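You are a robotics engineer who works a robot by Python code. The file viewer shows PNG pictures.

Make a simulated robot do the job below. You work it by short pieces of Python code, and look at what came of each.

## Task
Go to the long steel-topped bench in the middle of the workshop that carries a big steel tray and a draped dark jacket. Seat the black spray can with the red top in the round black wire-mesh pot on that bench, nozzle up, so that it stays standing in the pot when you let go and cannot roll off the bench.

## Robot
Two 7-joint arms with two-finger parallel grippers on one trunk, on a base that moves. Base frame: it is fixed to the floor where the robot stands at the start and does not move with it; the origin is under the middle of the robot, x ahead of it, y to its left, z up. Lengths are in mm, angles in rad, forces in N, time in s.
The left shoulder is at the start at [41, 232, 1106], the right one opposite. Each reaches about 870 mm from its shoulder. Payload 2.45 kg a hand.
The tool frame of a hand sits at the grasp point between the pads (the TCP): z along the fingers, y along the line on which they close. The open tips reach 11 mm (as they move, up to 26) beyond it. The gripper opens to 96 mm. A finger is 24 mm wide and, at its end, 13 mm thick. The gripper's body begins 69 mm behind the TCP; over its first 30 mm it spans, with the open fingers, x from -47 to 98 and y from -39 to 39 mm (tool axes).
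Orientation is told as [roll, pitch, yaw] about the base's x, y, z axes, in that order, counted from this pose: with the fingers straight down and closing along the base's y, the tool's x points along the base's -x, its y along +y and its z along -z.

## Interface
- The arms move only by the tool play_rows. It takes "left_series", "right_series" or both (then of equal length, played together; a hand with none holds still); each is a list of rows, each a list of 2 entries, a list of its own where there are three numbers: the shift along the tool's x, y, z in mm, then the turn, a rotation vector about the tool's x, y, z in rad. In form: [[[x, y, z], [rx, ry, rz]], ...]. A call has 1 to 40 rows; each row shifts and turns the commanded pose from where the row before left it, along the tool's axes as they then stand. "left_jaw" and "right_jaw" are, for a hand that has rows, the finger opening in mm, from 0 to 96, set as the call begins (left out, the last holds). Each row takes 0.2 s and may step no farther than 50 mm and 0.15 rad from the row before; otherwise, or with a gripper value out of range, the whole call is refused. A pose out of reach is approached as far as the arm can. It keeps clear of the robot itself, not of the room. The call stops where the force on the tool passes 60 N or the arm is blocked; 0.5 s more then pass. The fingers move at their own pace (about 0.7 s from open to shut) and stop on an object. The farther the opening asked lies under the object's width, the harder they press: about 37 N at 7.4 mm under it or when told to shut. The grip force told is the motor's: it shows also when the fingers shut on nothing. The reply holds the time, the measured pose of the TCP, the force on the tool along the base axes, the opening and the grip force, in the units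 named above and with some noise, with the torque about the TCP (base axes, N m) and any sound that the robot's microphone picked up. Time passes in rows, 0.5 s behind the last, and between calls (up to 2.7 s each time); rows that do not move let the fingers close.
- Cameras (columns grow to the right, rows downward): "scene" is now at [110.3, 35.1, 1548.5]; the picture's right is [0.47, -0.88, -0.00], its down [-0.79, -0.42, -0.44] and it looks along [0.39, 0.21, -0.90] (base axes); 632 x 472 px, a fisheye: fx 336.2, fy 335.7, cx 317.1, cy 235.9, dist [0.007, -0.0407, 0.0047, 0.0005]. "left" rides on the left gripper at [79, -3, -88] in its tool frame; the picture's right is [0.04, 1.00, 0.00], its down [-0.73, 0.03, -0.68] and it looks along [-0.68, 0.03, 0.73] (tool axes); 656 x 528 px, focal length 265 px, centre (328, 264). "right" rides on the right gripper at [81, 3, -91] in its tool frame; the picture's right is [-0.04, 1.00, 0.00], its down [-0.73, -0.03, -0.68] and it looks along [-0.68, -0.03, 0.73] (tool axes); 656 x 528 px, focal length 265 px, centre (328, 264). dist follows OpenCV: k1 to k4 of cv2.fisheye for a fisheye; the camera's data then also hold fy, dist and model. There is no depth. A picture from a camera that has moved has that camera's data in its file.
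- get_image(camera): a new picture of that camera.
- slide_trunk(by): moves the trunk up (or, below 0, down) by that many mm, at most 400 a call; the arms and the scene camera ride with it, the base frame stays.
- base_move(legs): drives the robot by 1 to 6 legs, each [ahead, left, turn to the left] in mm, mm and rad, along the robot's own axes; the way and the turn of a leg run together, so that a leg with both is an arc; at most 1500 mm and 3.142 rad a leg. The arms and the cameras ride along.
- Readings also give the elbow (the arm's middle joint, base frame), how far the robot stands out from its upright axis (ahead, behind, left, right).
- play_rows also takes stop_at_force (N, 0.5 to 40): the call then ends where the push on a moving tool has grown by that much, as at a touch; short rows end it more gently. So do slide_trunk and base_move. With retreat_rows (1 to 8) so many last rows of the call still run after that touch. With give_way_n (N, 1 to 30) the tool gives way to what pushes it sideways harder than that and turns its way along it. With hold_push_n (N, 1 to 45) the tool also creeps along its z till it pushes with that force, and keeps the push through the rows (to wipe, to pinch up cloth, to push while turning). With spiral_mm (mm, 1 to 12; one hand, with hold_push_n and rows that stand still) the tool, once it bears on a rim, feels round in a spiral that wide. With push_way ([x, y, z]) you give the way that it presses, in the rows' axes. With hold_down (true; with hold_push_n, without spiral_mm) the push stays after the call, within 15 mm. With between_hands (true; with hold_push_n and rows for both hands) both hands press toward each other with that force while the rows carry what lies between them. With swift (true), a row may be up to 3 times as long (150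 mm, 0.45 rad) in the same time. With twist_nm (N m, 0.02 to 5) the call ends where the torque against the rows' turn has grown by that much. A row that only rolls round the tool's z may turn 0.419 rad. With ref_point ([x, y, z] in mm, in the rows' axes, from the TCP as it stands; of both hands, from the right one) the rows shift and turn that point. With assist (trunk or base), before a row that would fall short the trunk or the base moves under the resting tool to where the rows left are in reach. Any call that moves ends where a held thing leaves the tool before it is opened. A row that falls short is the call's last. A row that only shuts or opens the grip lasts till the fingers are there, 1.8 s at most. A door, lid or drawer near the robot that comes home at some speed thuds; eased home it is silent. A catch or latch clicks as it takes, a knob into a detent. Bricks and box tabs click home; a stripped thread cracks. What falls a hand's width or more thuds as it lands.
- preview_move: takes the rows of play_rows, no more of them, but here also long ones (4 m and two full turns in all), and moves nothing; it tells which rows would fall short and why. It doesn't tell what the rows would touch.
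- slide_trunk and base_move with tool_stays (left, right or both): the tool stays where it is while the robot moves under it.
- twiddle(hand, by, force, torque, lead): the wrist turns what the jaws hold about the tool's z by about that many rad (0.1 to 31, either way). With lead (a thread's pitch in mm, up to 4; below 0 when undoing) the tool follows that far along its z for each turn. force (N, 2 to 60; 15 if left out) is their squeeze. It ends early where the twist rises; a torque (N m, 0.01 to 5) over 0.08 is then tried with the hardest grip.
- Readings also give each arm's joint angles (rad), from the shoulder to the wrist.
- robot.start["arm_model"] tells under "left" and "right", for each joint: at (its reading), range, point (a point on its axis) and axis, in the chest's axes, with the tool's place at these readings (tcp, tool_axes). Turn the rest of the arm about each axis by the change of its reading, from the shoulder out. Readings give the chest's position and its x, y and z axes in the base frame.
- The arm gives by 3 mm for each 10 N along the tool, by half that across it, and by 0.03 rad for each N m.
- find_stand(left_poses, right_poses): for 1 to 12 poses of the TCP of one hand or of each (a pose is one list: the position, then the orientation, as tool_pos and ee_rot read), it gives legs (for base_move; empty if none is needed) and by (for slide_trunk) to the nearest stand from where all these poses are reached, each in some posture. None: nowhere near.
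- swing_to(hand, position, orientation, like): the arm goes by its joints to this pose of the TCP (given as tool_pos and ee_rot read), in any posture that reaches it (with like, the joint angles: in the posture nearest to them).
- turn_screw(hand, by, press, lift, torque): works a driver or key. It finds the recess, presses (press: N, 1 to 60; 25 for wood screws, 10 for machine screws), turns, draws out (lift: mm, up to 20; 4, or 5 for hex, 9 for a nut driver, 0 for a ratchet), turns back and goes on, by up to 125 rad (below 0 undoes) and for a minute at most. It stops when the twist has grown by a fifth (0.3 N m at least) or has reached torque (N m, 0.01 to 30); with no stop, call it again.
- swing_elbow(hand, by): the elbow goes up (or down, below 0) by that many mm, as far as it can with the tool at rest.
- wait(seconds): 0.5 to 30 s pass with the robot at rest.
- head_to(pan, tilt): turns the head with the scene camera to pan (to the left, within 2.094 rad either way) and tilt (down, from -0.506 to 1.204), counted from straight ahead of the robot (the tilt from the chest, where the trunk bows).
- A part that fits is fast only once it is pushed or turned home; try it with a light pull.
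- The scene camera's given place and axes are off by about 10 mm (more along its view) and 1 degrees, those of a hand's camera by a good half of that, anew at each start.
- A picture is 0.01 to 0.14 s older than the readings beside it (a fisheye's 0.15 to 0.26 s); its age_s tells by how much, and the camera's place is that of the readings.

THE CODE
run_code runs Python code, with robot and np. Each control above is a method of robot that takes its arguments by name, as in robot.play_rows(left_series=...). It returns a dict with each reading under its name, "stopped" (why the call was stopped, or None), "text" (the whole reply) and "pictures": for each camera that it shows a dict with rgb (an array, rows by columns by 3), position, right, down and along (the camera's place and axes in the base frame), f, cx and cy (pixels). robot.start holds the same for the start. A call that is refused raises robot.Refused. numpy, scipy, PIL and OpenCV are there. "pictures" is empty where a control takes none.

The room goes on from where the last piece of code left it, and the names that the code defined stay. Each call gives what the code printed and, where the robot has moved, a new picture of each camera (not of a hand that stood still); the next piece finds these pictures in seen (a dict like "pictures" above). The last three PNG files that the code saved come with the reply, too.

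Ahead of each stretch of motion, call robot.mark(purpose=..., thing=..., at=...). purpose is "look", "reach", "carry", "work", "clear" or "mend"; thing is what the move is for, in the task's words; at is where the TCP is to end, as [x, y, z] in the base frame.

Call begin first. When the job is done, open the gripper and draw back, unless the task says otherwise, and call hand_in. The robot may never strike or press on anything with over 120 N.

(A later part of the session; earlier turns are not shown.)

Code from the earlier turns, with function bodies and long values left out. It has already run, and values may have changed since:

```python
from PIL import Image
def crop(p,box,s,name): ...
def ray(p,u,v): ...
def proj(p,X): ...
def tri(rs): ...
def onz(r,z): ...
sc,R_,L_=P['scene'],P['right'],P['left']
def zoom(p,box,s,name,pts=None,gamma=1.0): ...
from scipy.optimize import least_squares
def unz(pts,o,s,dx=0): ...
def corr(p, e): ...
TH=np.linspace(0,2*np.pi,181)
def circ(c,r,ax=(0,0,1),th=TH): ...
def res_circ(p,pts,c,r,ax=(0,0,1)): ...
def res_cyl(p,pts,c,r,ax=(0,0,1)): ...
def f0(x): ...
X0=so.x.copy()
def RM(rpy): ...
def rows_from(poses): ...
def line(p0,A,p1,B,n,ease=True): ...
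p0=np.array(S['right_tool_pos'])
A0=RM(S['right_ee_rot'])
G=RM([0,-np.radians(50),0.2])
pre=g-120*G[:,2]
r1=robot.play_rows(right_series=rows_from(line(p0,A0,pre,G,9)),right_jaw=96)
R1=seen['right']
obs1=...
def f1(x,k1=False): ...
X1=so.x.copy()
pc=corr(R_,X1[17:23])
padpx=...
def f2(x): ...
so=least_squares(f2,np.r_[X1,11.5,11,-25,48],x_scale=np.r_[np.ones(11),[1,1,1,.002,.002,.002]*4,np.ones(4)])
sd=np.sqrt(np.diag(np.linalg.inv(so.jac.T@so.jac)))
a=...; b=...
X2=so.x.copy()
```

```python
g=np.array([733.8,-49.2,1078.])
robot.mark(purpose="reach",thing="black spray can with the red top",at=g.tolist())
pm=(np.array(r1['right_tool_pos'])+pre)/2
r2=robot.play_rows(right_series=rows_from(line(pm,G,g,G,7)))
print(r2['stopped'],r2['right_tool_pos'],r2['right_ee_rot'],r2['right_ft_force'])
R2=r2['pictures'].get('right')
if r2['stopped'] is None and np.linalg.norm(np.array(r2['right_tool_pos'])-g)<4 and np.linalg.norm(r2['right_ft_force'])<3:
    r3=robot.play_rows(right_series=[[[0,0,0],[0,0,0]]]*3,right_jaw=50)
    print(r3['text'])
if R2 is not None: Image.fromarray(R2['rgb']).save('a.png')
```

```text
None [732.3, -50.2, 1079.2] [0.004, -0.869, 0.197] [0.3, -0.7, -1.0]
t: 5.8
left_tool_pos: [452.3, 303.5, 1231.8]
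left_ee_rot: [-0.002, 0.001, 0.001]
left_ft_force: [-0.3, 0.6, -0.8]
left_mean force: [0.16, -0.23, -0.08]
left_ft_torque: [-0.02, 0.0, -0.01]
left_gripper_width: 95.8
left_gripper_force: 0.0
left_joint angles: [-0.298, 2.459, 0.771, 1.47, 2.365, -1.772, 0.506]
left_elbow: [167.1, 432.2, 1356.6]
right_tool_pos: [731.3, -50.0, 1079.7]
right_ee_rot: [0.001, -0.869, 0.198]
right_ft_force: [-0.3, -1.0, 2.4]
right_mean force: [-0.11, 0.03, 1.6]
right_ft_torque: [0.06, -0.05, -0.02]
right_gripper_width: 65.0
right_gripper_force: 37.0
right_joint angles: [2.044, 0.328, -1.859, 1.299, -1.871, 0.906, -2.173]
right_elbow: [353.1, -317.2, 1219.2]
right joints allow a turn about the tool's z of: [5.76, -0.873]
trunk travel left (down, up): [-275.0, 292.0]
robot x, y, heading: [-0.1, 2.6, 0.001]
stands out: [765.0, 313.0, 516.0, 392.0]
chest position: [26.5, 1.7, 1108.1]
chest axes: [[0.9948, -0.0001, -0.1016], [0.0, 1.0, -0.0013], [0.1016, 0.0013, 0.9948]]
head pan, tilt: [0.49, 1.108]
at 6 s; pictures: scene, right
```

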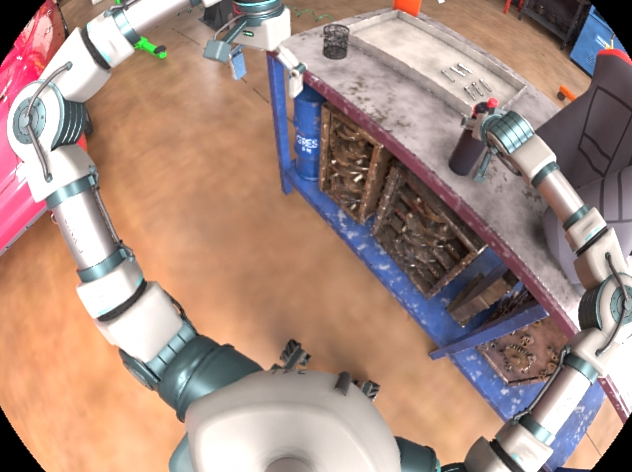

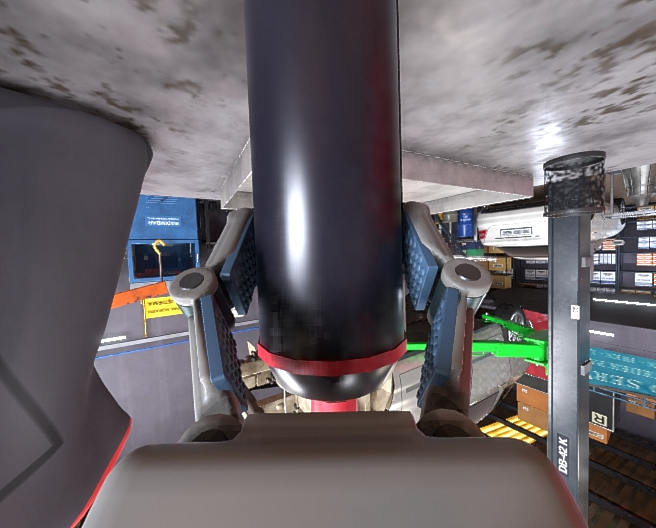

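```python
R3=seen['right']; S3=seen['scene']
print(r2['pictures'].keys(), r3['pictures'].keys())
print({a:b for a,b in R3.items() if a!='rgb'})
zoom(R3,(160,180,500,430),4,'a.png',gamma=0.6)
zoom(R3,(532,140,618,228),10,'b.png',gamma=0.7)
for v in (10,50,90,130,170,195):
    print(v,R3['rgb'][v,240:260].sum(1),R3['rgb'][v,393:408].sum(1))
```

```text
dict_keys([]) dict_keys([])
{'position': array([ 612.5,  -70.8, 1077.7]), 'right': array([-0.1751,  0.984 ,  0.0325]), 'down': array([-0.039 , -0.0398,  0.9984]), 'along': array([0.9838, 0.1735, 0.0453]), 'f': 265.2, 'cx': 328.0, 'cy': 264.0, 'age_s': 0.051}
10 [289 289 290 289 260 248 229 222 213 211 202 196 194 194 188 187 184 187 186 185] [241 263 298 260 108 292 354 343 339 340 346 346 353 359 364]
50 [319 319 312 315 321 322 274 255 243 224 215 210 193 190 181 185 181 181 176 174] [231 249 271 316 204 111 369 466 455 456 463 474 479 479 482]
90 [427 425 421 419 418 419 427 403 244 223 213 207 190 186 181 172 173 169 165 169] [194 208 232 256 298 132 146 471 483 474 467 472 471 465 463]
130 [476 471 470 476 481 477 481 481 494 472 225 188 192 181 176 167 164 160 163 162] [159 173 192 215 246 283 118 152 485 502 493 495 493 508 513]
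170 [459 485 508 517 528 528 534 527 530 542 553 518 234 196 186 178 176 170 166 165] [137 150 166 180 196 223 268 115 139 443 455 433 440 443 445]
195 [347 346 360 354 347 316 305 326 329 338 352 369 378 189 164 169 164 160 162 160] [122 133 141 155 170 187 216 217  86 333 668 629 620 614 606]
at 6 s; pictures: a.png, b.png
```

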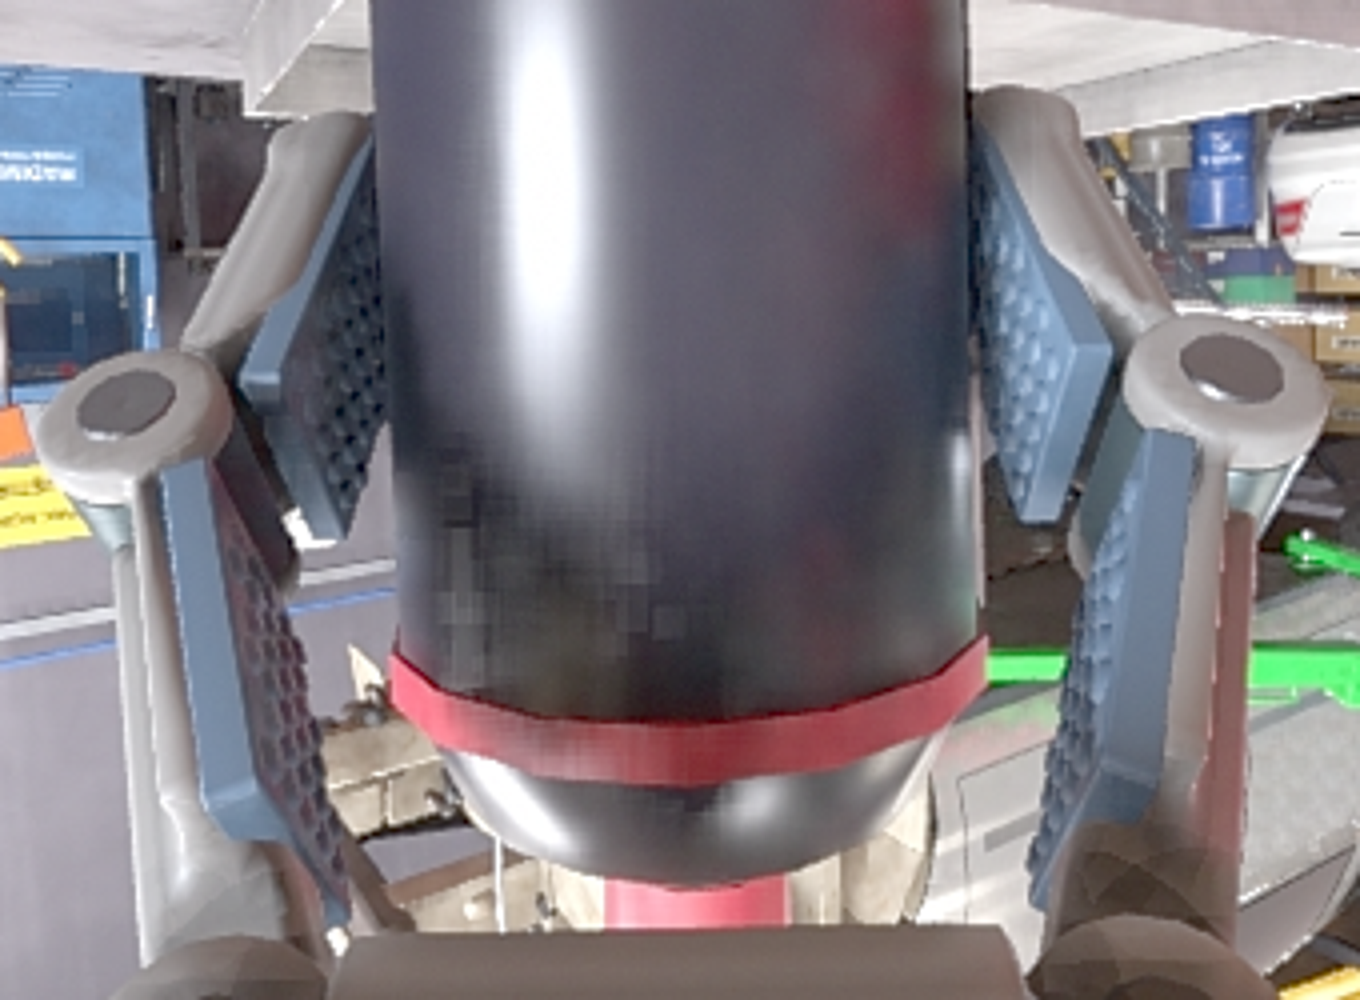

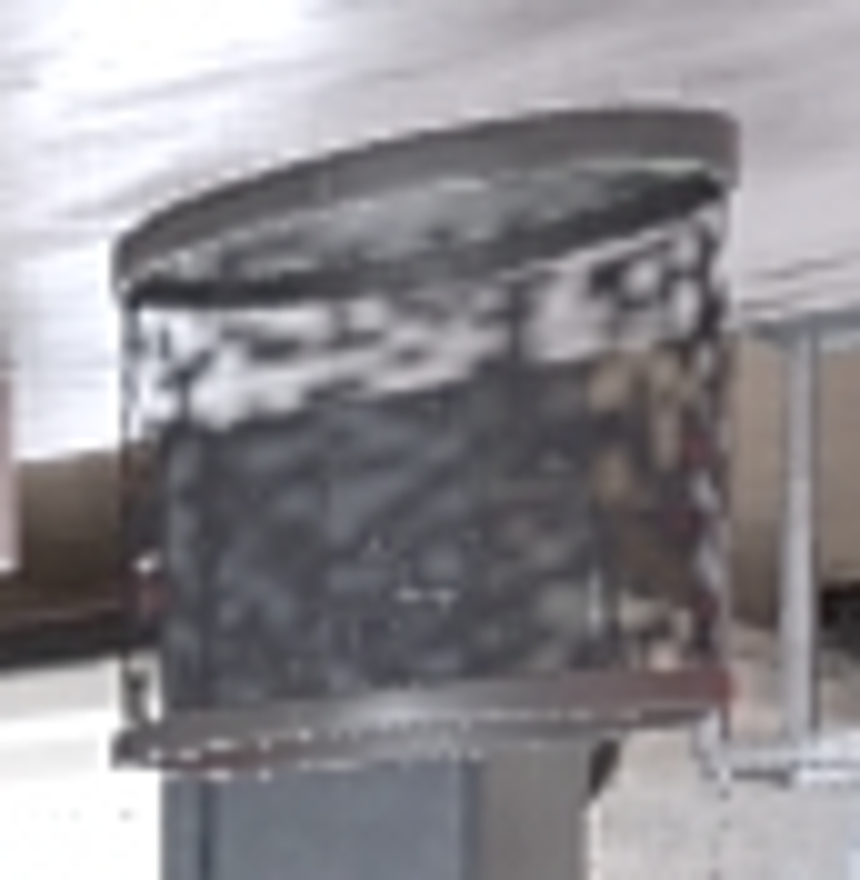

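```python
obs3=dict(
 sil=[(244.2,10),(245.8,50),(247.5,90),(249.5,130),(251.5,170),(252.5,195),(398.0,10),(399.2,50),(399.5,90),(400.5,130),(401.5,170),(401.8,195)],
 ring=unz([(690,752),(500,735),(860,728),(392,678),(988,660)],(160,180),4),
 pb=unz([(113,268),(738,150),(430,152),(620,130),(250,205)],(532,140),10),
 pr=unz([(113,748),(735,690),(420,708)],(532,140),10))
def f3(x):
    cx,cy,cr,zb,zr,zt,px,py,pr,pz,rr=x[:11]
    p=corr(corr(R3,x[17:23]),x[39:45]); o=obs3; c=np.array([cx,cy])+x[45:47]
    e=res_cyl(p,o['sil'],[*c,1078],cr+x[47])+res_circ(p,o['ring'],[*c,zr],rr+x[47])
    e+=res_circ(p,o['pb'],[px,py,zb+3],pr+0.7)+res_circ(p,o['pr'],[px,py,pz],pr+0.7)
    return np.r_[f2(x[:39]),np.array(e)/0.5,x[39:45]/[.7,.7,.7,.002,.002,.002],x[45:47]/1.0,x[47]/0.15]
so=least_squares(f3,np.r_[X2,np.zeros(9)],x_scale=np.r_[np.ones(11),[1,1,1,.002,.002,.002]*4,np.ones(4),[1,1,1,.002,.002,.002],1,1,1])
sd=np.sqrt(np.diag(np.linalg.inv(so.jac.T@so.jac)))
for n,a,b in zip('cx cy cr zb zr zt px py pr pz rr'.split(),so.x,sd): print(n,round(a,1),round(b,1))
print(so.x[11:35].reshape(4,6).round(4),so.x[35:].round(4)); print(so.fun[-34:].round(1), so.cost)
X3=so.x.copy()
```

```text
cx 737.0 1.0
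cy -49.0 0.5
cr 31.2 0.2
zb 929.3 1.6
zr 1116.3 0.9
zt 1156.0 0.9
px 1008.2 2.2
py 443.8 2.4
pr 39.6 0.3
pz 1021.2 1.4
rr 32.2 0.2
[[ -1.8945  -5.3044  -3.8453  -0.002    0.0144  -0.0107]
 [ -2.064    0.2425  11.1492   0.0029   0.008    0.0025]
 [  1.6409  -1.9683 -14.8034   0.0081  -0.0076   0.0026]
 [  0.2872  -1.4558   0.7534  -0.0011   0.0019  -0.0011]] [ 11.4863  11.5714 -30.8525  48.3769   0.1987   1.0051  -0.4951   0.0011   0.0017  -0.0016   0.5029   0.0832   0.0505]
[ 0.   0.3  0.5  0.  -0.4 -0.2  0.   0.7 -0.3 -0.   0.3 -0.2  0.2 -0.  -0.8  0.   0.1  0.2 -0.4  0.6 -0.  -1.2  0.4  0.4 -1.3  0.3  1.4 -0.7  0.6
  0.8 -0.8  0.5  0.1  0.3] 77.10264455505502
at 6 s; pictures: none, as the robot has not moved
```

```python
def bez(Ps,n,A):
    from math import comb
    s=np.linspace(0,1,n+1); s=0.5*s+0.5*(3*s*s-2*s**3); m=len(Ps)-1
    return [(sum(comb(m,i)*t**i*(1-t)**(m-i)*np.array(Ps[i],float) for i in range(m+1)),A) for t in s]
gm=np.array([732.5,-49.8,1079.]); carry=np.array([632,-180,1205.])
ps=bez([gm,gm+[0,0,100],gm+[-15,-15,126],carry],11,G)
pv=robot.preview_move(right_series=rows_from(ps+line(carry,G,np.array([731,-39,1205.]),G,5)[1:]+line(np.array([731,-39,1205.]),G,np.array([731,-39,1078.]),G,4)[1:]))
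print(pv['text'])
if 'every row' in pv['text']:
    robot.mark(purpose="carry",thing="black spray can with the red top",at=[1001,442,1079])
    r4=robot.play_rows(right_series=rows_from(ps))
    print(r4['text'])
```

```text
every row is in reach
t: 9.2
left_tool_pos: [452.2, 303.1, 1232.1]
left_ee_rot: [-0.002, 0.001, -0.001]
left_ft_force: [-0.5, 0.0, 0.2]
left_ft_torque: [0.01, 0.01, 0.02]
left_gripper_width: 95.8
left_gripper_force: 0.1
left_joint angles: [-0.295, 2.459, 0.773, 1.466, 2.367, -1.775, 0.506]
left_elbow: [167.9, 428.7, 1358.0]
right_tool_pos: [632.4, -179.5, 1205.0]
right_ee_rot: [0.003, -0.869, 0.196]
right_ft_force: [0.3, 0.0, -5.1]
right_ft_torque: [0.0, 0.03, 0.03]
right_gripper_width: 65.0
right_gripper_force: 36.4
right_joint angles: [2.323, 0.735, -1.784, 1.658, -1.672, 1.11, -2.332]
right_elbow: [264.3, -437.5, 1269.0]
right joints allow a turn about the tool's z of: [5.411, -0.524]
trunk travel left (down, up): [-275.0, 292.0]
robot x, y, heading: [-0.1, 2.6, 0.001]
stands out: [664.0, 313.0, 514.0, 515.0]
chest position: [26.6, 0.6, 1108.4]
chest axes: [[0.9946, -0.0001, -0.1036], [0.0001, 1.0, -0.0002], [0.1036, 0.0002, 0.9946]]
head pan, tilt: [0.49, 1.108]
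at 9 s; pictures: scene, right
```

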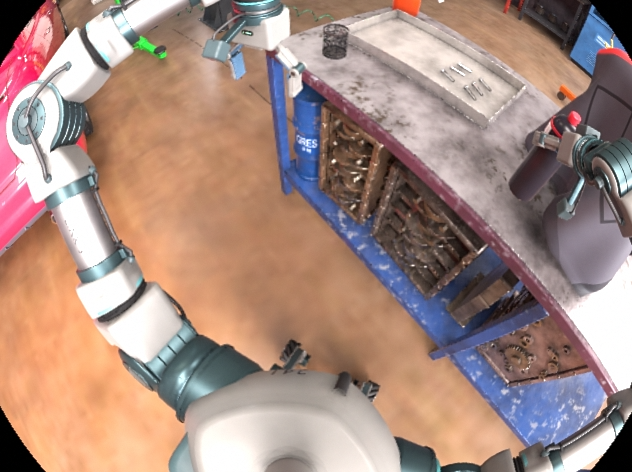

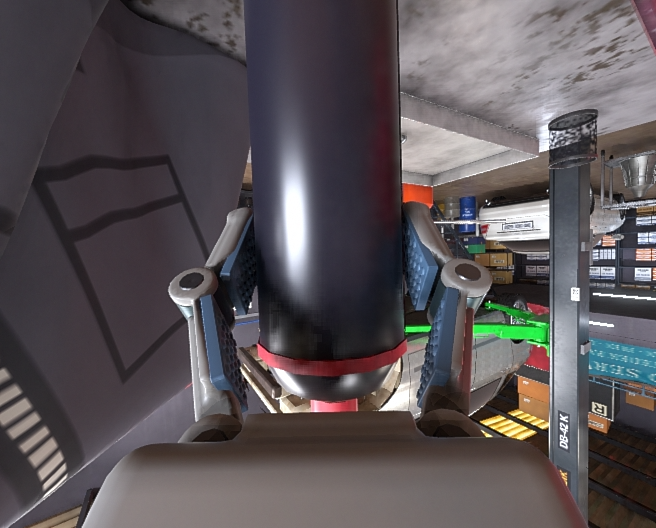

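```python
R4=seen['right']; S4=seen['scene']
r5=robot.base_move(legs=[[270,478,0]])
print(r5['text'])
```

```text
t: 12.2
left_tool_pos: [727.4, 787.4, 1232.6]
left_ee_rot: [-0.003, 0.002, -0.001]
left_ft_force: [-0.9, 0.6, 0.6]
left_ft_torque: [-0.03, 0.03, -0.02]
left_gripper_width: 95.8
left_gripper_force: 0.1
left_joint angles: [-0.295, 2.468, 0.777, 1.468, 2.37, -1.775, 0.513]
left_elbow: [441.4, 912.9, 1357.0]
right_tool_pos: [904.1, 304.6, 1205.6]
right_ee_rot: [0.002, -0.87, 0.196]
right_ft_force: [-0.3, 0.4, -4.7]
right_ft_torque: [0.01, 0.03, 0.01]
right_gripper_width: 65.0
right_gripper_force: 37.0
right_joint angles: [2.321, 0.747, -1.784, 1.663, -1.672, 1.107, -2.337]
right_elbow: [533.4, 37.6, 1267.3]
trunk travel left (down, up): [-275.0, 292.0]
robot x, y, heading: [274.9, 482.9, -0.004]
stands out: [665.0, 298.0, 519.0, 511.0]
chest position: [299.7, 489.3, 1106.9]
chest axes: [[0.9945, -0.004, -0.1047], [0.0034, 1.0, -0.0056], [0.1047, 0.0052, 0.9945]]
head pan, tilt: [0.49, 1.108]
at 12 s; pictures: scene, right, left
```

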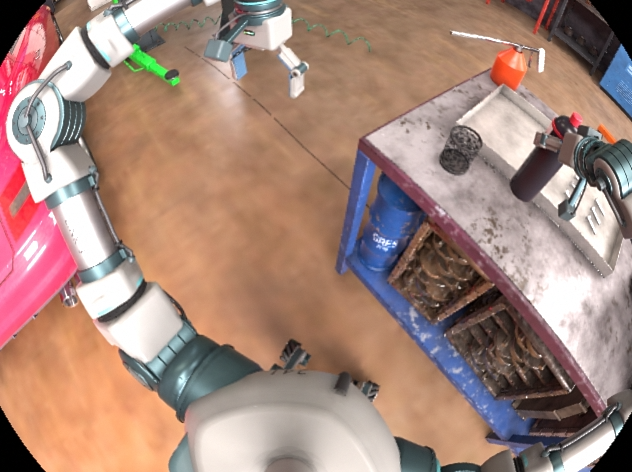

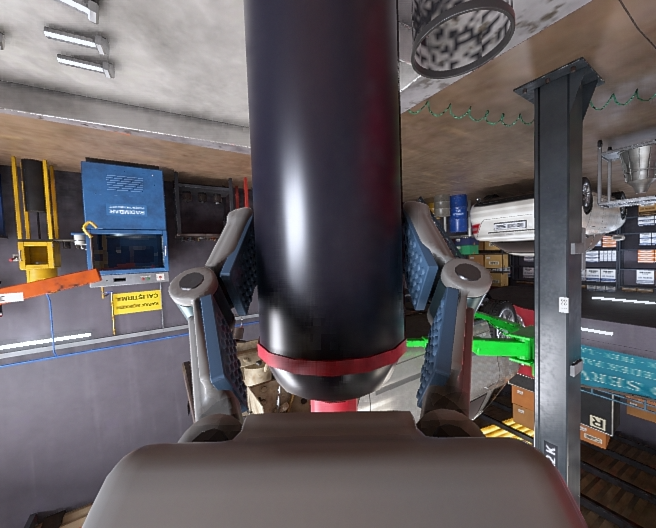

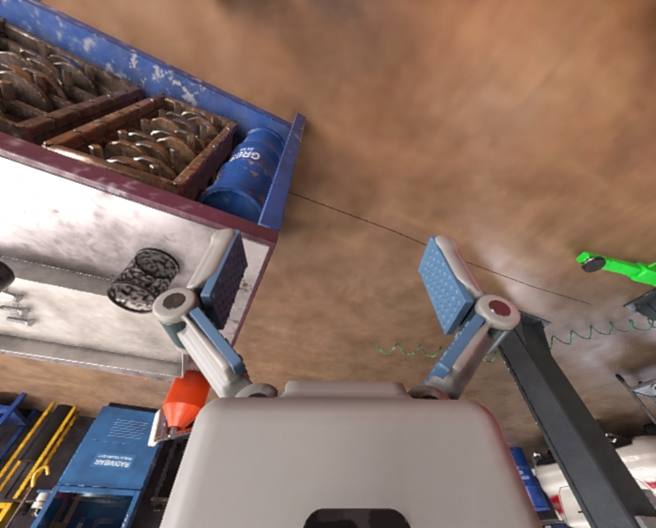

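```python
R5=seen['right']; S5=seen['scene']; L5=seen['left']
eS,eR,eL=X3[11:17],X3[17:23],X3[23:29]
cx,cy,cr,zb,zr,zt,px,py,pr,pz,rr=X3[:11]
def ov(p,px,py): return [(proj(p,circ([px,py,pz],pr+.7,th=TH[::4])),(255,255,0)),(proj(p,circ([px,py,zb+3],pr+.7,th=TH[::4])),(0,255,255))]
zoom(R5,(400,0,530,90),10,'a.png',ov(corr(R5,eR),px,py),gamma=0.7)
a=zoom(L5,(100,240,185,320),9,None,ov(corr(L5,eL),px,py),gamma=0.7); b=zoom(S5,(430,118,490,178),12,None,ov(corr(S5,eS),px,py),gamma=0.7)
Image.fromarray(np.hstack([a,b])).save('b.png')
```

```text
at 12 s; pictures: a.png, b.png
```

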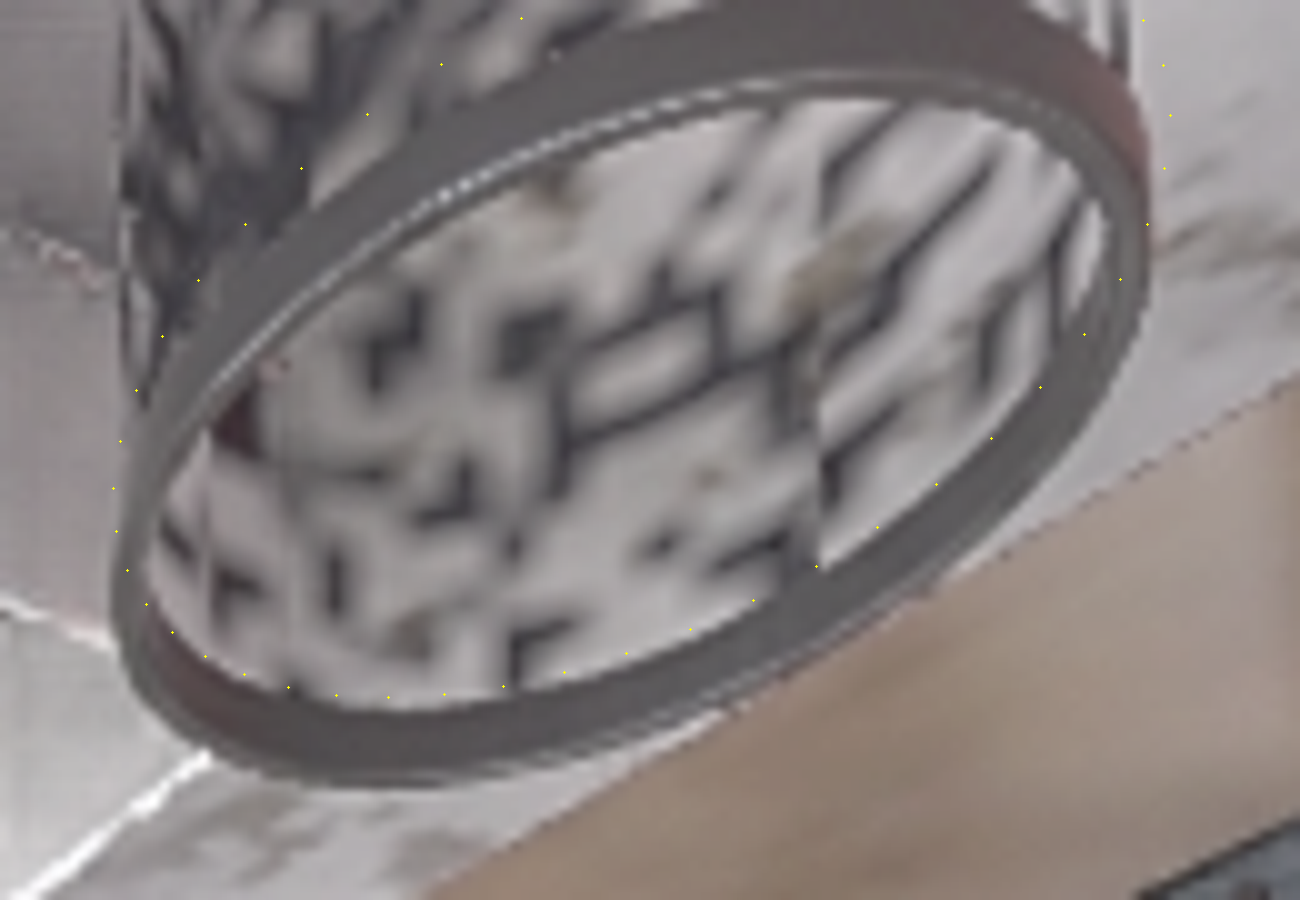

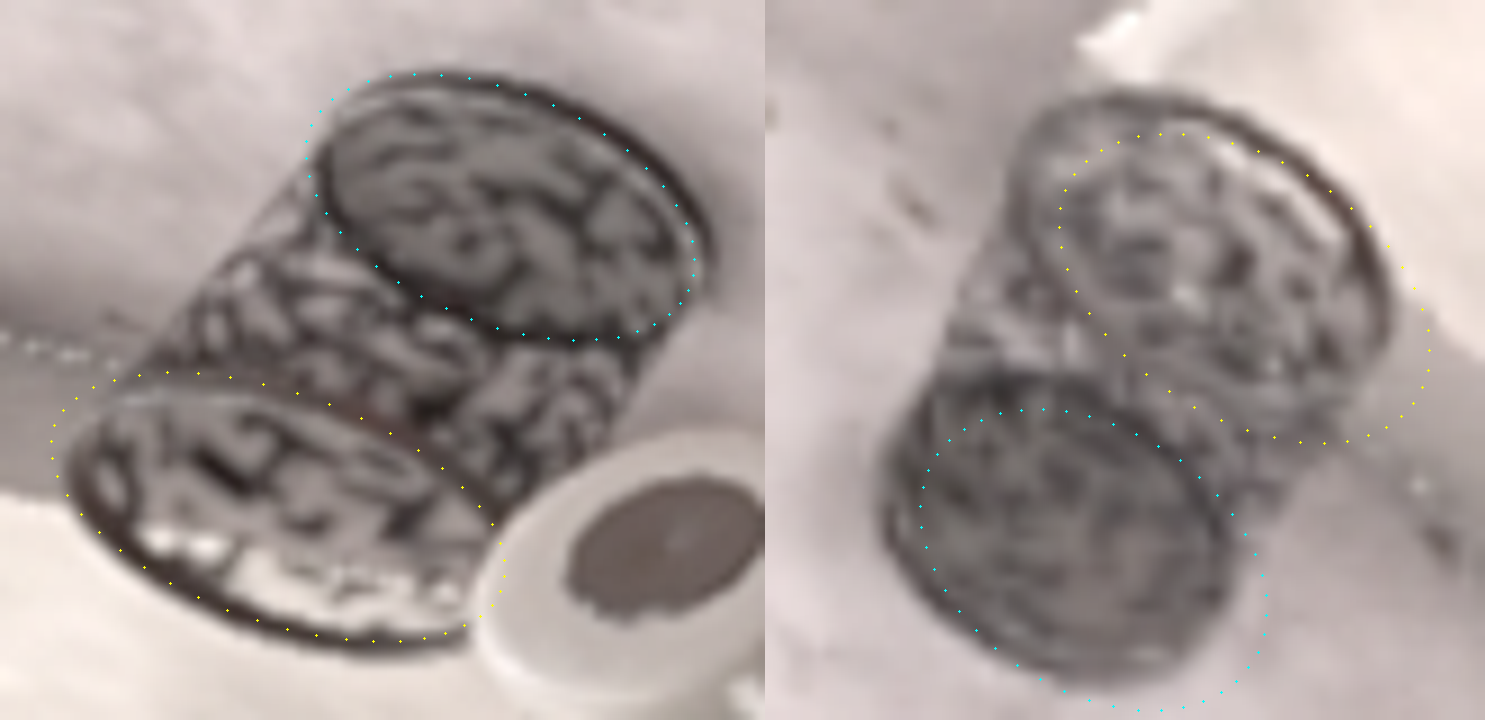

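```python
o5=dict(
 to=unz([(215,388),(330,278),(450,193),(580,133),(740,92),(880,73),(1000,85),(1148,235),(1127,335),(1040,480),(950,577),(720,710),(540,772),(400,789),(230,765),(130,670),(110,600)],(400,0),10),
 ti=unz([(260,368),(400,248),(560,168),(740,110),(860,98),(1000,118),(1085,185),(148,560)],(400,0),10),
 li=unz([(200,665),(380,712),(600,678),(820,570),(1000,425),(1095,275)],(400,0),10),
 lo=unz([(310,208),(500,85),(690,5),(1050,12),(1125,85)],(400,0),10),
 Lr=unz([(72,480),(130,565),(250,628),(380,652),(460,643),(180,388),(300,400),(420,450)],(100,240),9),
 Lb=unz([(450,78),(560,100),(660,165),(708,240),(650,330),(560,340),(420,295),(325,180),(350,105)],(100,240),9),
 Sr=unz([(1120,98),(1220,115),(1320,190),(1383,300),(1340,392),(1250,408),(1100,345),(1018,200),(1045,125)],(430,118),12,765),
 Sb=unz([(888,500),(930,595),(1020,660),(1110,678),(1200,640),(1222,540),(1140,415),(1020,372),(930,395)],(430,118),12,765))
for v in (10,90,170):
    print(v,R5['rgb'][v,240:260].sum(1),R5['rgb'][v,393:408].sum(1))
def f5(x):
    cx,cy,cr,zb,zr,zt,px,py,pr,pz,rr=x[:11]
    y=x[48:]; qx,qy,dz,ro,ri,h=y[:6]; o=o5
    r=corr(corr(R5,x[17:23]),y[6:12]); l=corr(corr(L5,x[23:29]),y[12:18]); s=corr(corr(S5,x[11:17]),y[18:24])
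    top=pz+dz+h/2; low=pz+dz-h/2
    e=res_circ(r,o['to'],[qx,qy,top],ro)+res_circ(r,o['ti'],[qx,qy,top],ri)+res_circ(r,o['li'],[qx,qy,low],ri)+res_circ(r,o['lo'],[qx,qy,low],ro)
    m=(ro+ri)/2
    e+=res_circ(l,o['Lr'],[qx,qy,pz+dz],m)+res_circ(l,o['Lb'],[qx,qy,zb+3+dz],m)+res_circ(s,o['Sr'],[qx,qy,pz+dz],m)+res_circ(s,o['Sb'],[qx,qy,zb+3+dz],m)
    pri=np.array([.7,.7,.7,.002,.002,.002])
    return np.r_[f3(x[:48]),np.array(e)/0.5,y[6:12]/pri,y[12:18]/pri,y[18:24]/(pri*2),dz/2,(ro-pr-.7)/.3,(qx-px)/10,(qy-py)/10]
xs3=np.r_[np.ones(11),[1,1,1,.002,.002,.002]*4,np.ones(4),[1,1,1,.002,.002,.002],1,1,1]
so=least_squares(f5,np.r_[X3,1012,445,0,40,37.5,6,np.zeros(18)],x_scale=np.r_[xs3,np.ones(6),[1,1,1,.002,.002,.002]*3])
sd=np.sqrt(np.diag(np.linalg.inv(so.jac.T@so.jac)))
for n,a,b in zip('cx cy cr zb zr zt px py pr pz rr'.split(),so.x,sd): print(n,round(a,1),round(b,1))
for n,a,b in zip('qx qy dz ro ri h'.split(),so.x[48:],sd[48:]): print(n,round(a,1),round(b,1))
print(so.x[11:35].reshape(4,6).round(4),so.x[54:].reshape(3,6).round(4)); print(so.fun[-92:].round(1), so.cost)
X5=so.x.copy()
```

```text
10 [572 565 573 587 420 388 364 331 309 286 269 254 240 228 219 210 209 200 198 195] [219 236 264 176  70 223 273 272 268 277 280 278 288 281 285]
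90 [575 572 571 565 569 568 579 559 341 309 301 281 262 243 232 221 211 206 205 194] [119 127 136 150 167 175 317 720 431 533 427 382 399 406 410]
170 [290 292 296 291 298 299 302 307 304 308 309 283 218 213 209 202 193 192 185 187] [ 86 100  99 115 119 133 157  61  60 251 257 255 251 252 254]
cx 737.9 0.9
cy -49.0 0.5
cr 31.4 0.2
zb 929.4 1.5
zr 1116.6 0.9
zt 1156.5 0.9
px 1009.3 2.0
py 444.8 2.3
pr 39.8 0.2
pz 1022.1 1.3
rr 32.4 0.2
qx 1013.0 1.4
qy 448.6 1.0
dz 0.7 1.1
ro 40.8 0.2
ri 38.7 0.2
h 6.7 0.2
[[  0.7189  -8.3302  -6.6051  -0.0045   0.0102  -0.0091]
 [ -2.0681   0.3708  10.2541   0.0017   0.0081   0.0029]
 [ -1.0628  -1.377  -15.076    0.0077  -0.0031   0.0019]
 [  0.1968  -1.3443   1.1869  -0.0012   0.0015  -0.0014]] [[ 0.2907  0.0759 -0.934   0.0006  0.0015  0.0011]
 [ 0.0565  0.4623  0.6918 -0.0019  0.0025 -0.001 ]
 [ 1.0632 -0.2277 -0.209  -0.0018  0.0051  0.0021]]
[-0.1  0.9  0.5 -1.  -0.4  0.2  0.5 -1.  -0.5  1.  -0.2 -0.1 -0.6 -0.4 -0.8  0.8 -0.4  0.5 -0.5 -0.  -0.2  0.2 -0.7 -1.1  0.5 -0.2  0.2 -0.8 -0.2
 -0.4 -0.2 -0.8  0.1  0.3 -0.1  0.5  2.   1.5  0.7  0.4 -0.4  0.2  0.5  1.1  1.9  1.5  1.1 -1.1 -0.4  0.7  0.1  0.3  0.6  0.8 -0.6 -0.2  0.4  1.
  1.5  0.1  0.5 -0.6  0.8  1.   0.6  0.   0.3  2.   1.4  0.2  0.4  0.1 -1.3  0.3  0.7  0.5  0.1  0.7  1.  -1.   1.3 -0.5  0.8 -0.2 -0.1 -0.5  1.3
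  0.5  0.3  0.9  0.4  0.4] 108.28311067746522
at 12 s; pictures: none, as the robot has not moved
```

```python
G5=RM([0.001,-np.radians(50),0.196])
p5=np.array(r5['right_tool_pos']); hov=np.array([1006.3,447.7,1189.])
robot.mark(purpose="carry",thing="black spray can with the red top",at=[1006.3,447.7,1082])
ps=bez([p5,(p5+hov)/2*[1,1,0]+[0,0,1207],hov+[0,0,18],hov],9,G5)
r6=robot.play_rows(right_series=rows_from(ps))
print(r6['text'])
L6=robot.get_image(camera='left')['pictures']['left']
S6=robot.get_image(camera='scene')['pictures']['scene']
a=zoom(L6,(70,235,190,345),7,None,gamma=0.7); b=zoom(S6,(425,85,525,195),7,None,gamma=0.7)
Image.fromarray(np.hstack([a,b])).save('b.png')
```

```text
t: 15.0
left_tool_pos: [726.1, 785.2, 1232.5]
left_ee_rot: [-0.001, 0.001, -0.001]
left_ft_force: [0.1, -0.9, -0.3]
left_ft_torque: [-0.02, 0.01, 0.02]
left_gripper_width: 95.8
left_gripper_force: 0.0
left_joint angles: [-0.293, 2.459, 0.773, 1.468, 2.367, -1.775, 0.508]
left_elbow: [441.4, 915.3, 1357.9]
right_tool_pos: [1006.6, 444.4, 1188.7]
right_ee_rot: [0.003, -0.871, 0.194]
right_ft_force: [-0.4, 0.4, -5.0]
right_ft_torque: [-0.02, 0.07, -0.01]
right_gripper_width: 65.0
right_gripper_force: 37.0
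right_joint angles: [2.155, 0.236, -1.754, 1.086, -1.682, 1.044, -2.389]
right_elbow: [615.9, 197.0, 1261.2]
right joints allow a turn about the tool's z of: [5.411, -0.524]
trunk travel left (down, up): [-275.0, 292.0]
robot x, y, heading: [274.9, 482.9, -0.004]
stands out: [766.0, 299.0, 516.0, 357.0]
chest position: [297.8, 484.7, 1105.7]
chest axes: [[0.9946, -0.0035, -0.1041], [0.0034, 1.0, -0.0014], [0.1041, 0.001, 0.9946]]
head pan, tilt: [0.49, 1.108]
at 15 s; pictures: scene, right, b.png
```

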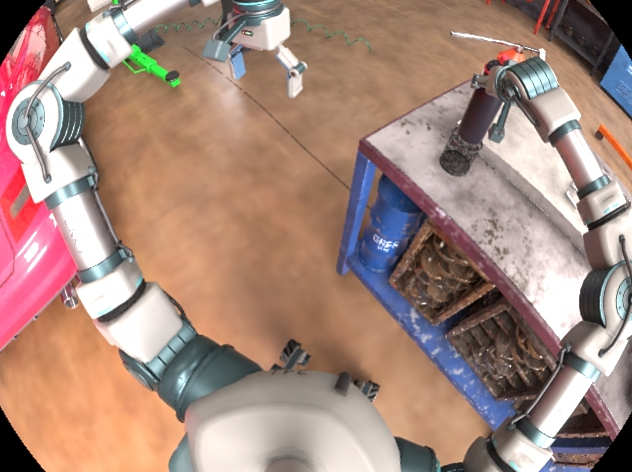

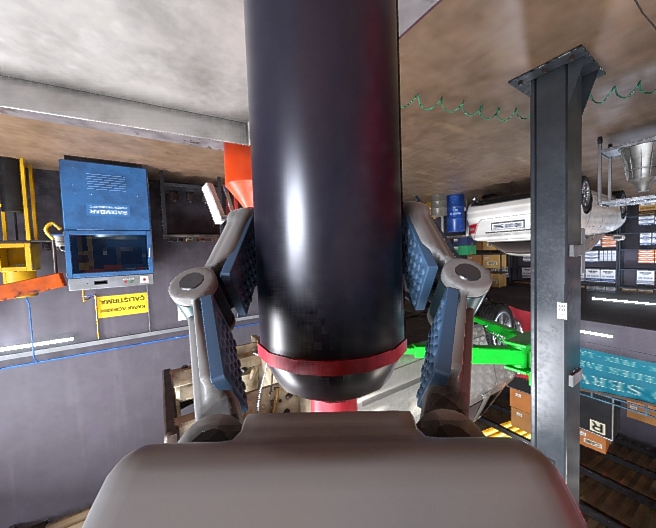

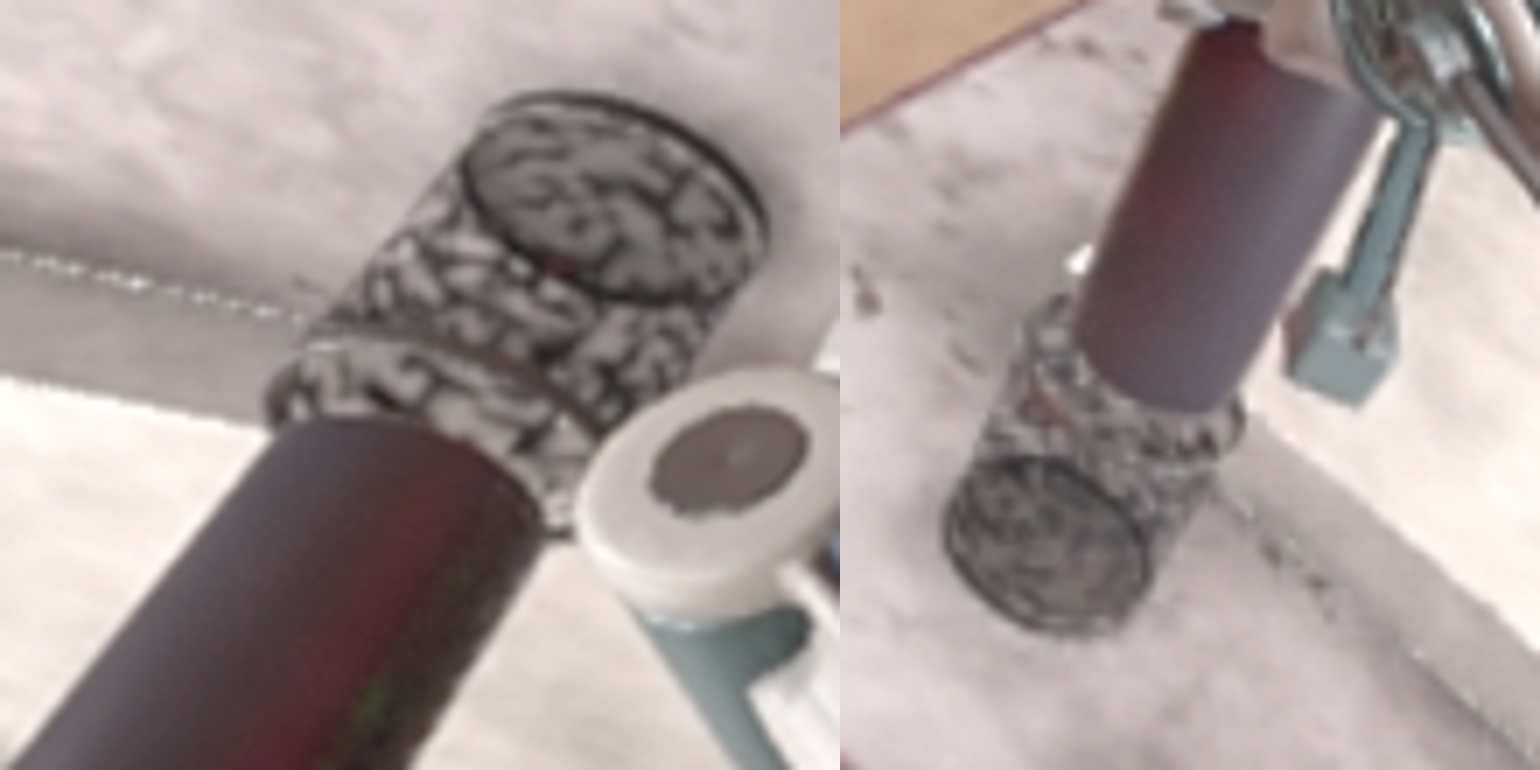

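```python
from scipy.ndimage import map_coordinates
def edge(p,a,b,n,w=3):
    g=p['rgb'].astype(float).mean(2); a=np.array(a);b=np.array(b);d=(b-a)/np.linalg.norm(b-a);nn=np.array([-d[1],d[0]]);out=[]
    ts=np.arange(-w,w+.01,.1)
    for s in np.linspace(0,1,n):
        c=a+(b-a)*s; q=c+ts[:,None]*nn; v=map_coordinates(g,[q[:,1],q[:,0]],order=3); gr=np.abs(np.gradient(v)); out.append(tuple(q[gr.argmax()]))
    return out
uL=lambda q: unz(q,(70,235),7); uS=lambda q: unz(q,(425,85),7,840)
o6=dict(
 Lsil=edge(L6,*uL([(245,465),(30,740)]),6)+edge(L6,*uL([(530,565),(420,750)]),6),
 Lcb=uL([(300,423),(360,415),(430,425),(490,458),(535,505)]),
 Lr=uL([(275,408),(305,355),(380,335),(470,352),(550,393),(560,535)]),
 Lb=uL([(550,98),(620,108),(700,150),(762,220),(720,293),(655,300),(560,272),(490,222),(466,165),(495,112)]),
 Ssil=edge(S6,*uS([(1105,215),(1170,65)]),6)+edge(S6,*uS([(1258,350),(1365,150)]),6),
 Scb=uS([(1080,345),(1110,383),(1160,408),(1210,411)]),
 Sr=uS([(1030,345),(1045,400),(1110,450),(1180,468),(1238,425),(1055,305)]),
 Sb=uS([(948,530),(985,598),(1060,630),(1125,608),(1146,555),(1100,485),(1025,458),(970,480)]))
cr=X5[2]; ro,ri,h=X5[51:54]; zb5=X5[3]+X5[50]; pz5=X5[9]+X5[50]
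def f6(x):
    bx,by,bz,ax,ay,qx,qy,r_=x[:8]; l=corr(corr(L6,X5[23:29]),x[8:14]); s=corr(corr(S6,X5[11:17]),x[14:20]); o=o6
    A=np.array([ax,ay,1.]);A/=np.linalg.norm(A);m=(ro+ri)/2;e=[]
    for k,p in(('L',l),('S',s)):
        e+=res_cyl(p,o[k+'sil'],[bx,by,bz],r_,A)+res_circ(p,o[k+'cb'],[bx,by,bz],r_,A)+res_circ(p,o[k+'r'],[qx,qy,pz5],m)+res_circ(p,o[k+'b'],[qx,qy,zb5+3],m)
    pri=np.array([1.5,1.5,1.5,.003,.003,.003])
    return np.r_[np.array(e)/.4,x[8:14]/pri,x[14:20]/(pri*1.5),ax/.01,ay/.01,(r_-cr)/.5,(bz-1038.5)/2,(qx-1013)/5,(qy-448.6)/5]
so=least_squares(f6,np.r_[1013,446,1038,0,0,1013,448,cr,np.zeros(12)],x_scale=np.r_[1,1,1,.01,.01,1,1,1,[1,1,1,.002,.002,.002]*2])
C=np.linalg.inv(so.jac.T@so.jac); x=so.x
print(x.round(3)); print('pot - can',x[5]-x[0],x[6]-x[1],np.sqrt(C[5,5]+C[0,0]-2*C[0,5]),np.sqrt(C[6,6]+C[1,1]-2*C[1,6])); print(so.fun.round(1))
X6=x.copy()
```

```text
[1014.239  444.724 1040.463   -0.003   -0.002 1012.516  446.009   31.979    0.547   -0.055   -0.382   -0.001    0.002    0.001    0.968    0.276
    1.465    0.001    0.003    0.   ]
pot - can -1.7226896536685672 1.2858043879360253 1.0487066043200322 0.7584340477534722
[ 0.3 -0.3 -0.2 -0.1 -0.2 -0.6 -0.4 -0.  -0.2 -0.7  0.  -0.3 -0.6  0.5  2.2  0.4 -1.7  0.2 -2.7 -0.   0.1 -0.8 -0.   0.7  0.6 -0.6  0.8 -0.6 -0.3
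 -0.1  1.   0.   0.4  0.8  0.8  0.1  1.5  0.   1.1 -1.   1.3  2.7 -0.9 -1.7  3.7 -0.9 -0.2 -0.9 -1.1 -1.3  0.3 -0.9 -0.7 -0.7 -1.2  0.6  2.6  1.1
 -2.3 -0.1  0.8 -0.2 -2.6  0.4 -0.  -0.3 -0.5  0.5  0.3  0.4  0.1  0.7  0.3  0.6  0.1 -0.3 -0.2  1.2  1.  -0.1 -0.5]
at 15 s; pictures: none, as the robot has not moved
```

```python
G6=RM(r6['right_ee_rot'])
steps=[[-.6,1,-4],[-.6,1,-4]]+[[0,0,-3]]*4+[[0,0,-10]]*7+[[0,0,-5],[0,0,-4],[0,0,-2.5]]+[[0,0,-1.2]]*10
print(np.sum(steps,0))
rows=[[(G6.T@np.array(s,float)).round(3).tolist(),[0,0,0]] for s in steps]
r7=robot.play_rows(right_series=rows,stop_at_force=4)
print(r7['text'])
L7=robot.get_image(camera='left')['pictures']['left']
S7=robot.get_image(camera='scene')['pictures']['scene']
a=zoom(L7,(70,235,190,345),7,None,gamma=0.7); b=zoom(S7,(425,85,525,195),7,None,gamma=0.7)
Image.fromarray(np.hstack([a,b])).save('b.png')
```

```text
[  -1.2    2.  -113.5]
t: 21.3
left_tool_pos: [726.0, 785.1, 1232.4]
left_ee_rot: [-0.001, 0.001, -0.001]
left_ft_force: [0.8, 0.3, 0.3]
left_ft_torque: [-0.02, -0.01, 0.0]
left_gripper_width: 95.8
left_gripper_force: 0.1
left_joint angles: [-0.293, 2.461, 0.775, 1.464, 2.367, -1.777, 0.506]
left_elbow: [440.5, 914.0, 1354.7]
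right_tool_pos: [1004.1, 445.5, 1084.5]
right_ee_rot: [0.001, -0.871, 0.194]
right_ft_force: [-0.2, 0.3, -3.4]
right_ft_torque: [-0.04, -0.03, -0.02]
right_gripper_width: 65.0
right_gripper_force: 36.9
right_joint angles: [2.063, 0.29, -1.869, 1.274, -1.852, 0.911, -2.162]
right_elbow: [626.1, 178.0, 1228.8]
right joints allow a turn about the tool's z of: [5.76, -0.873]
trunk travel left (down, up): [-274.0, 293.0]
robot x, y, heading: [274.8, 482.9, -0.004]
stands out: [765.0, 299.0, 515.0, 379.0]
chest position: [299.8, 484.1, 1105.9]
chest axes: [[0.9945, -0.0035, -0.1049], [0.0034, 1.0, -0.0013], [0.1049, 0.0009, 0.9945]]
head pan, tilt: [0.49, 1.108]
stopped in row 22 (right hand): the force on the tool changed by as much as was asked; the commanded pose now lies on the row's line, as far along as the tool got
at 21 s; pictures: scene, right, b.png
```

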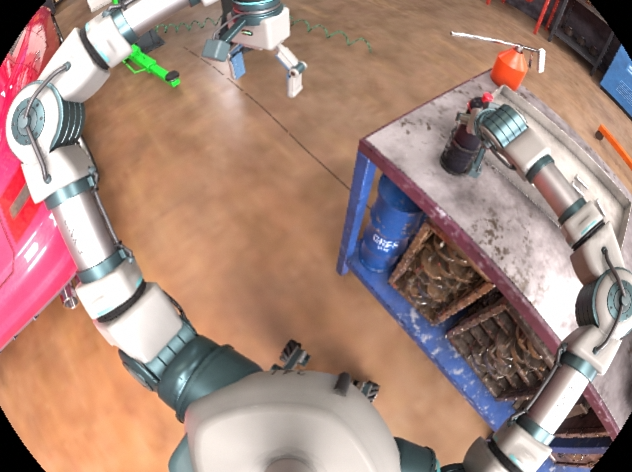

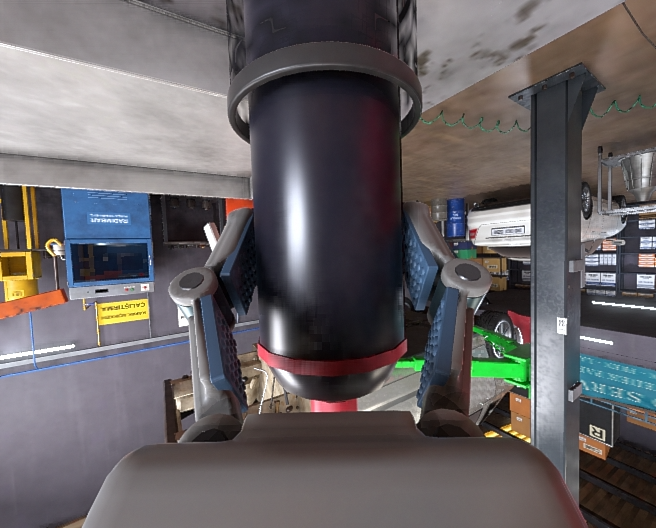

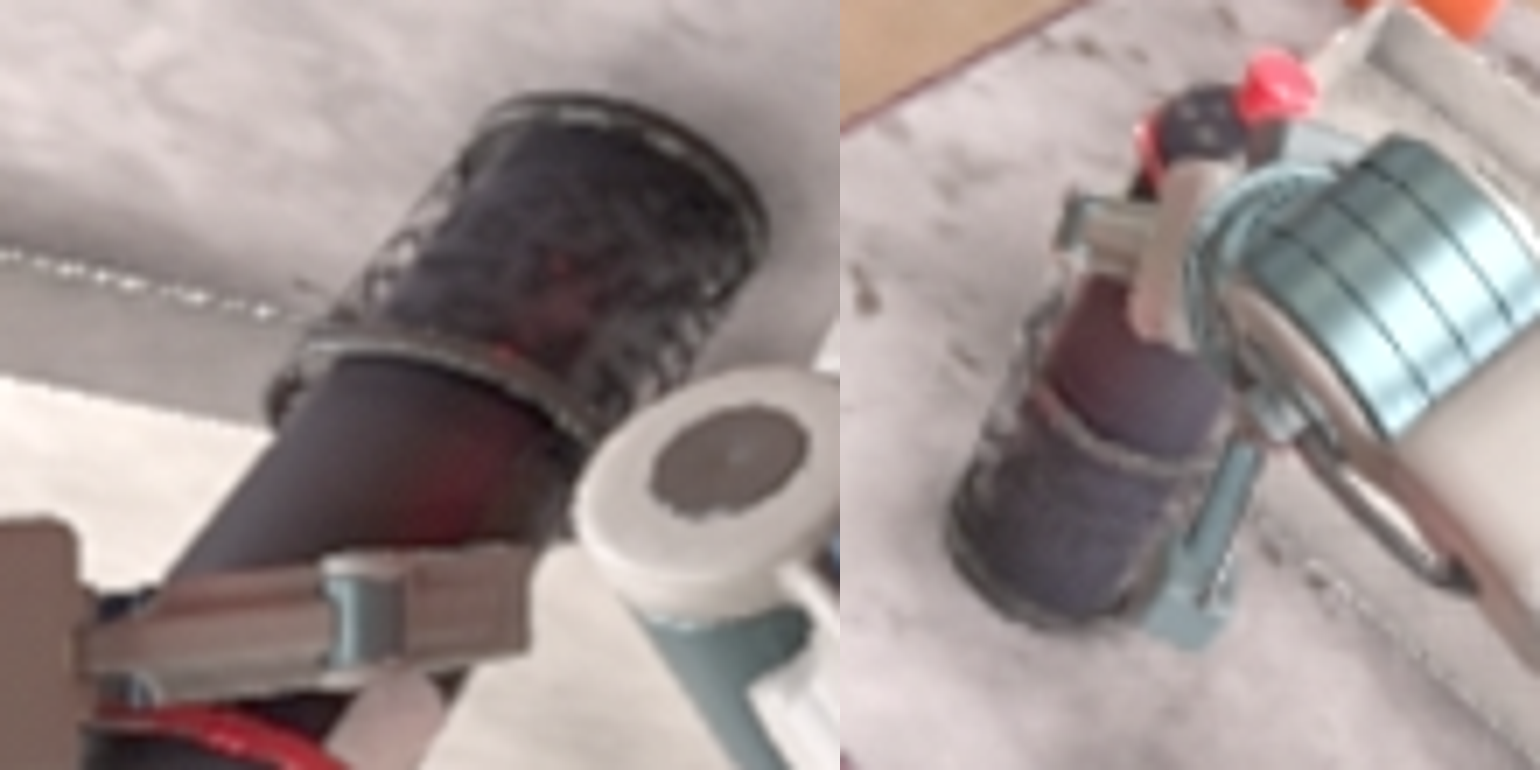

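```python
p7=np.array(r7['right_tool_pos']); G7=RM(r7['right_ee_rot']); end=p7-170*G7[:,2]
robot.mark(purpose="clear",thing="black spray can with the red top",at=end.round().tolist())
rows=[[[0,0,0],[0,0,0]]]*4+[[[0,0,-d],[0,0,0]] for d in (8,18,28,34,34,30,18)]
r8=robot.play_rows(right_series=rows,right_jaw=96)
print(r8['text'])
L8=robot.get_image(camera='left')['pictures']['left']
S8=robot.get_image(camera='scene')['pictures']['scene']
a=zoom(L8,(30,235,190,395),5,None,gamma=0.7); b=zoom(S8,(425,85,525,185),8,None,gamma=0.7)
Image.fromarray(np.hstack([a,b])).save('b.png')
```

```text
t: 24.4
left_tool_pos: [725.6, 785.2, 1232.6]
left_ee_rot: [-0.001, 0.001, -0.001]
left_ft_force: [-0.1, 0.5, 0.0]
left_ft_torque: [-0.04, -0.02, -0.02]
left_gripper_width: 95.8
left_gripper_force: 0.1
left_joint angles: [-0.295, 2.461, 0.773, 1.463, 2.367, -1.777, 0.504]
left_elbow: [441.6, 913.8, 1357.0]
right_tool_pos: [876.6, 420.8, 1192.1]
right_ee_rot: [0.001, -0.871, 0.194]
right_ft_force: [-0.3, 0.2, -0.4]
right_ft_torque: [0.03, 0.0, -0.01]
right_gripper_width: 96.1
right_gripper_force: 0.0
right_joint angles: [2.325, 0.504, -1.768, 1.7, -1.747, 1.157, -2.042]
right_elbow: [567.0, 112.0, 1293.4]
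right joints allow a turn about the tool's z of: [5.585, -0.873]
trunk travel left (down, up): [-274.0, 293.0]
robot x, y, heading: [274.9, 482.9, -0.004]
stands out: [632.0, 299.0, 515.0, 441.0]
chest position: [298.9, 484.0, 1105.9]
chest axes: [[0.9946, -0.0035, -0.104], [0.0034, 1.0, -0.001], [0.104, 0.0007, 0.9946]]
head pan, tilt: [0.49, 1.108]
at 24 s; pictures: scene, right, b.png
```

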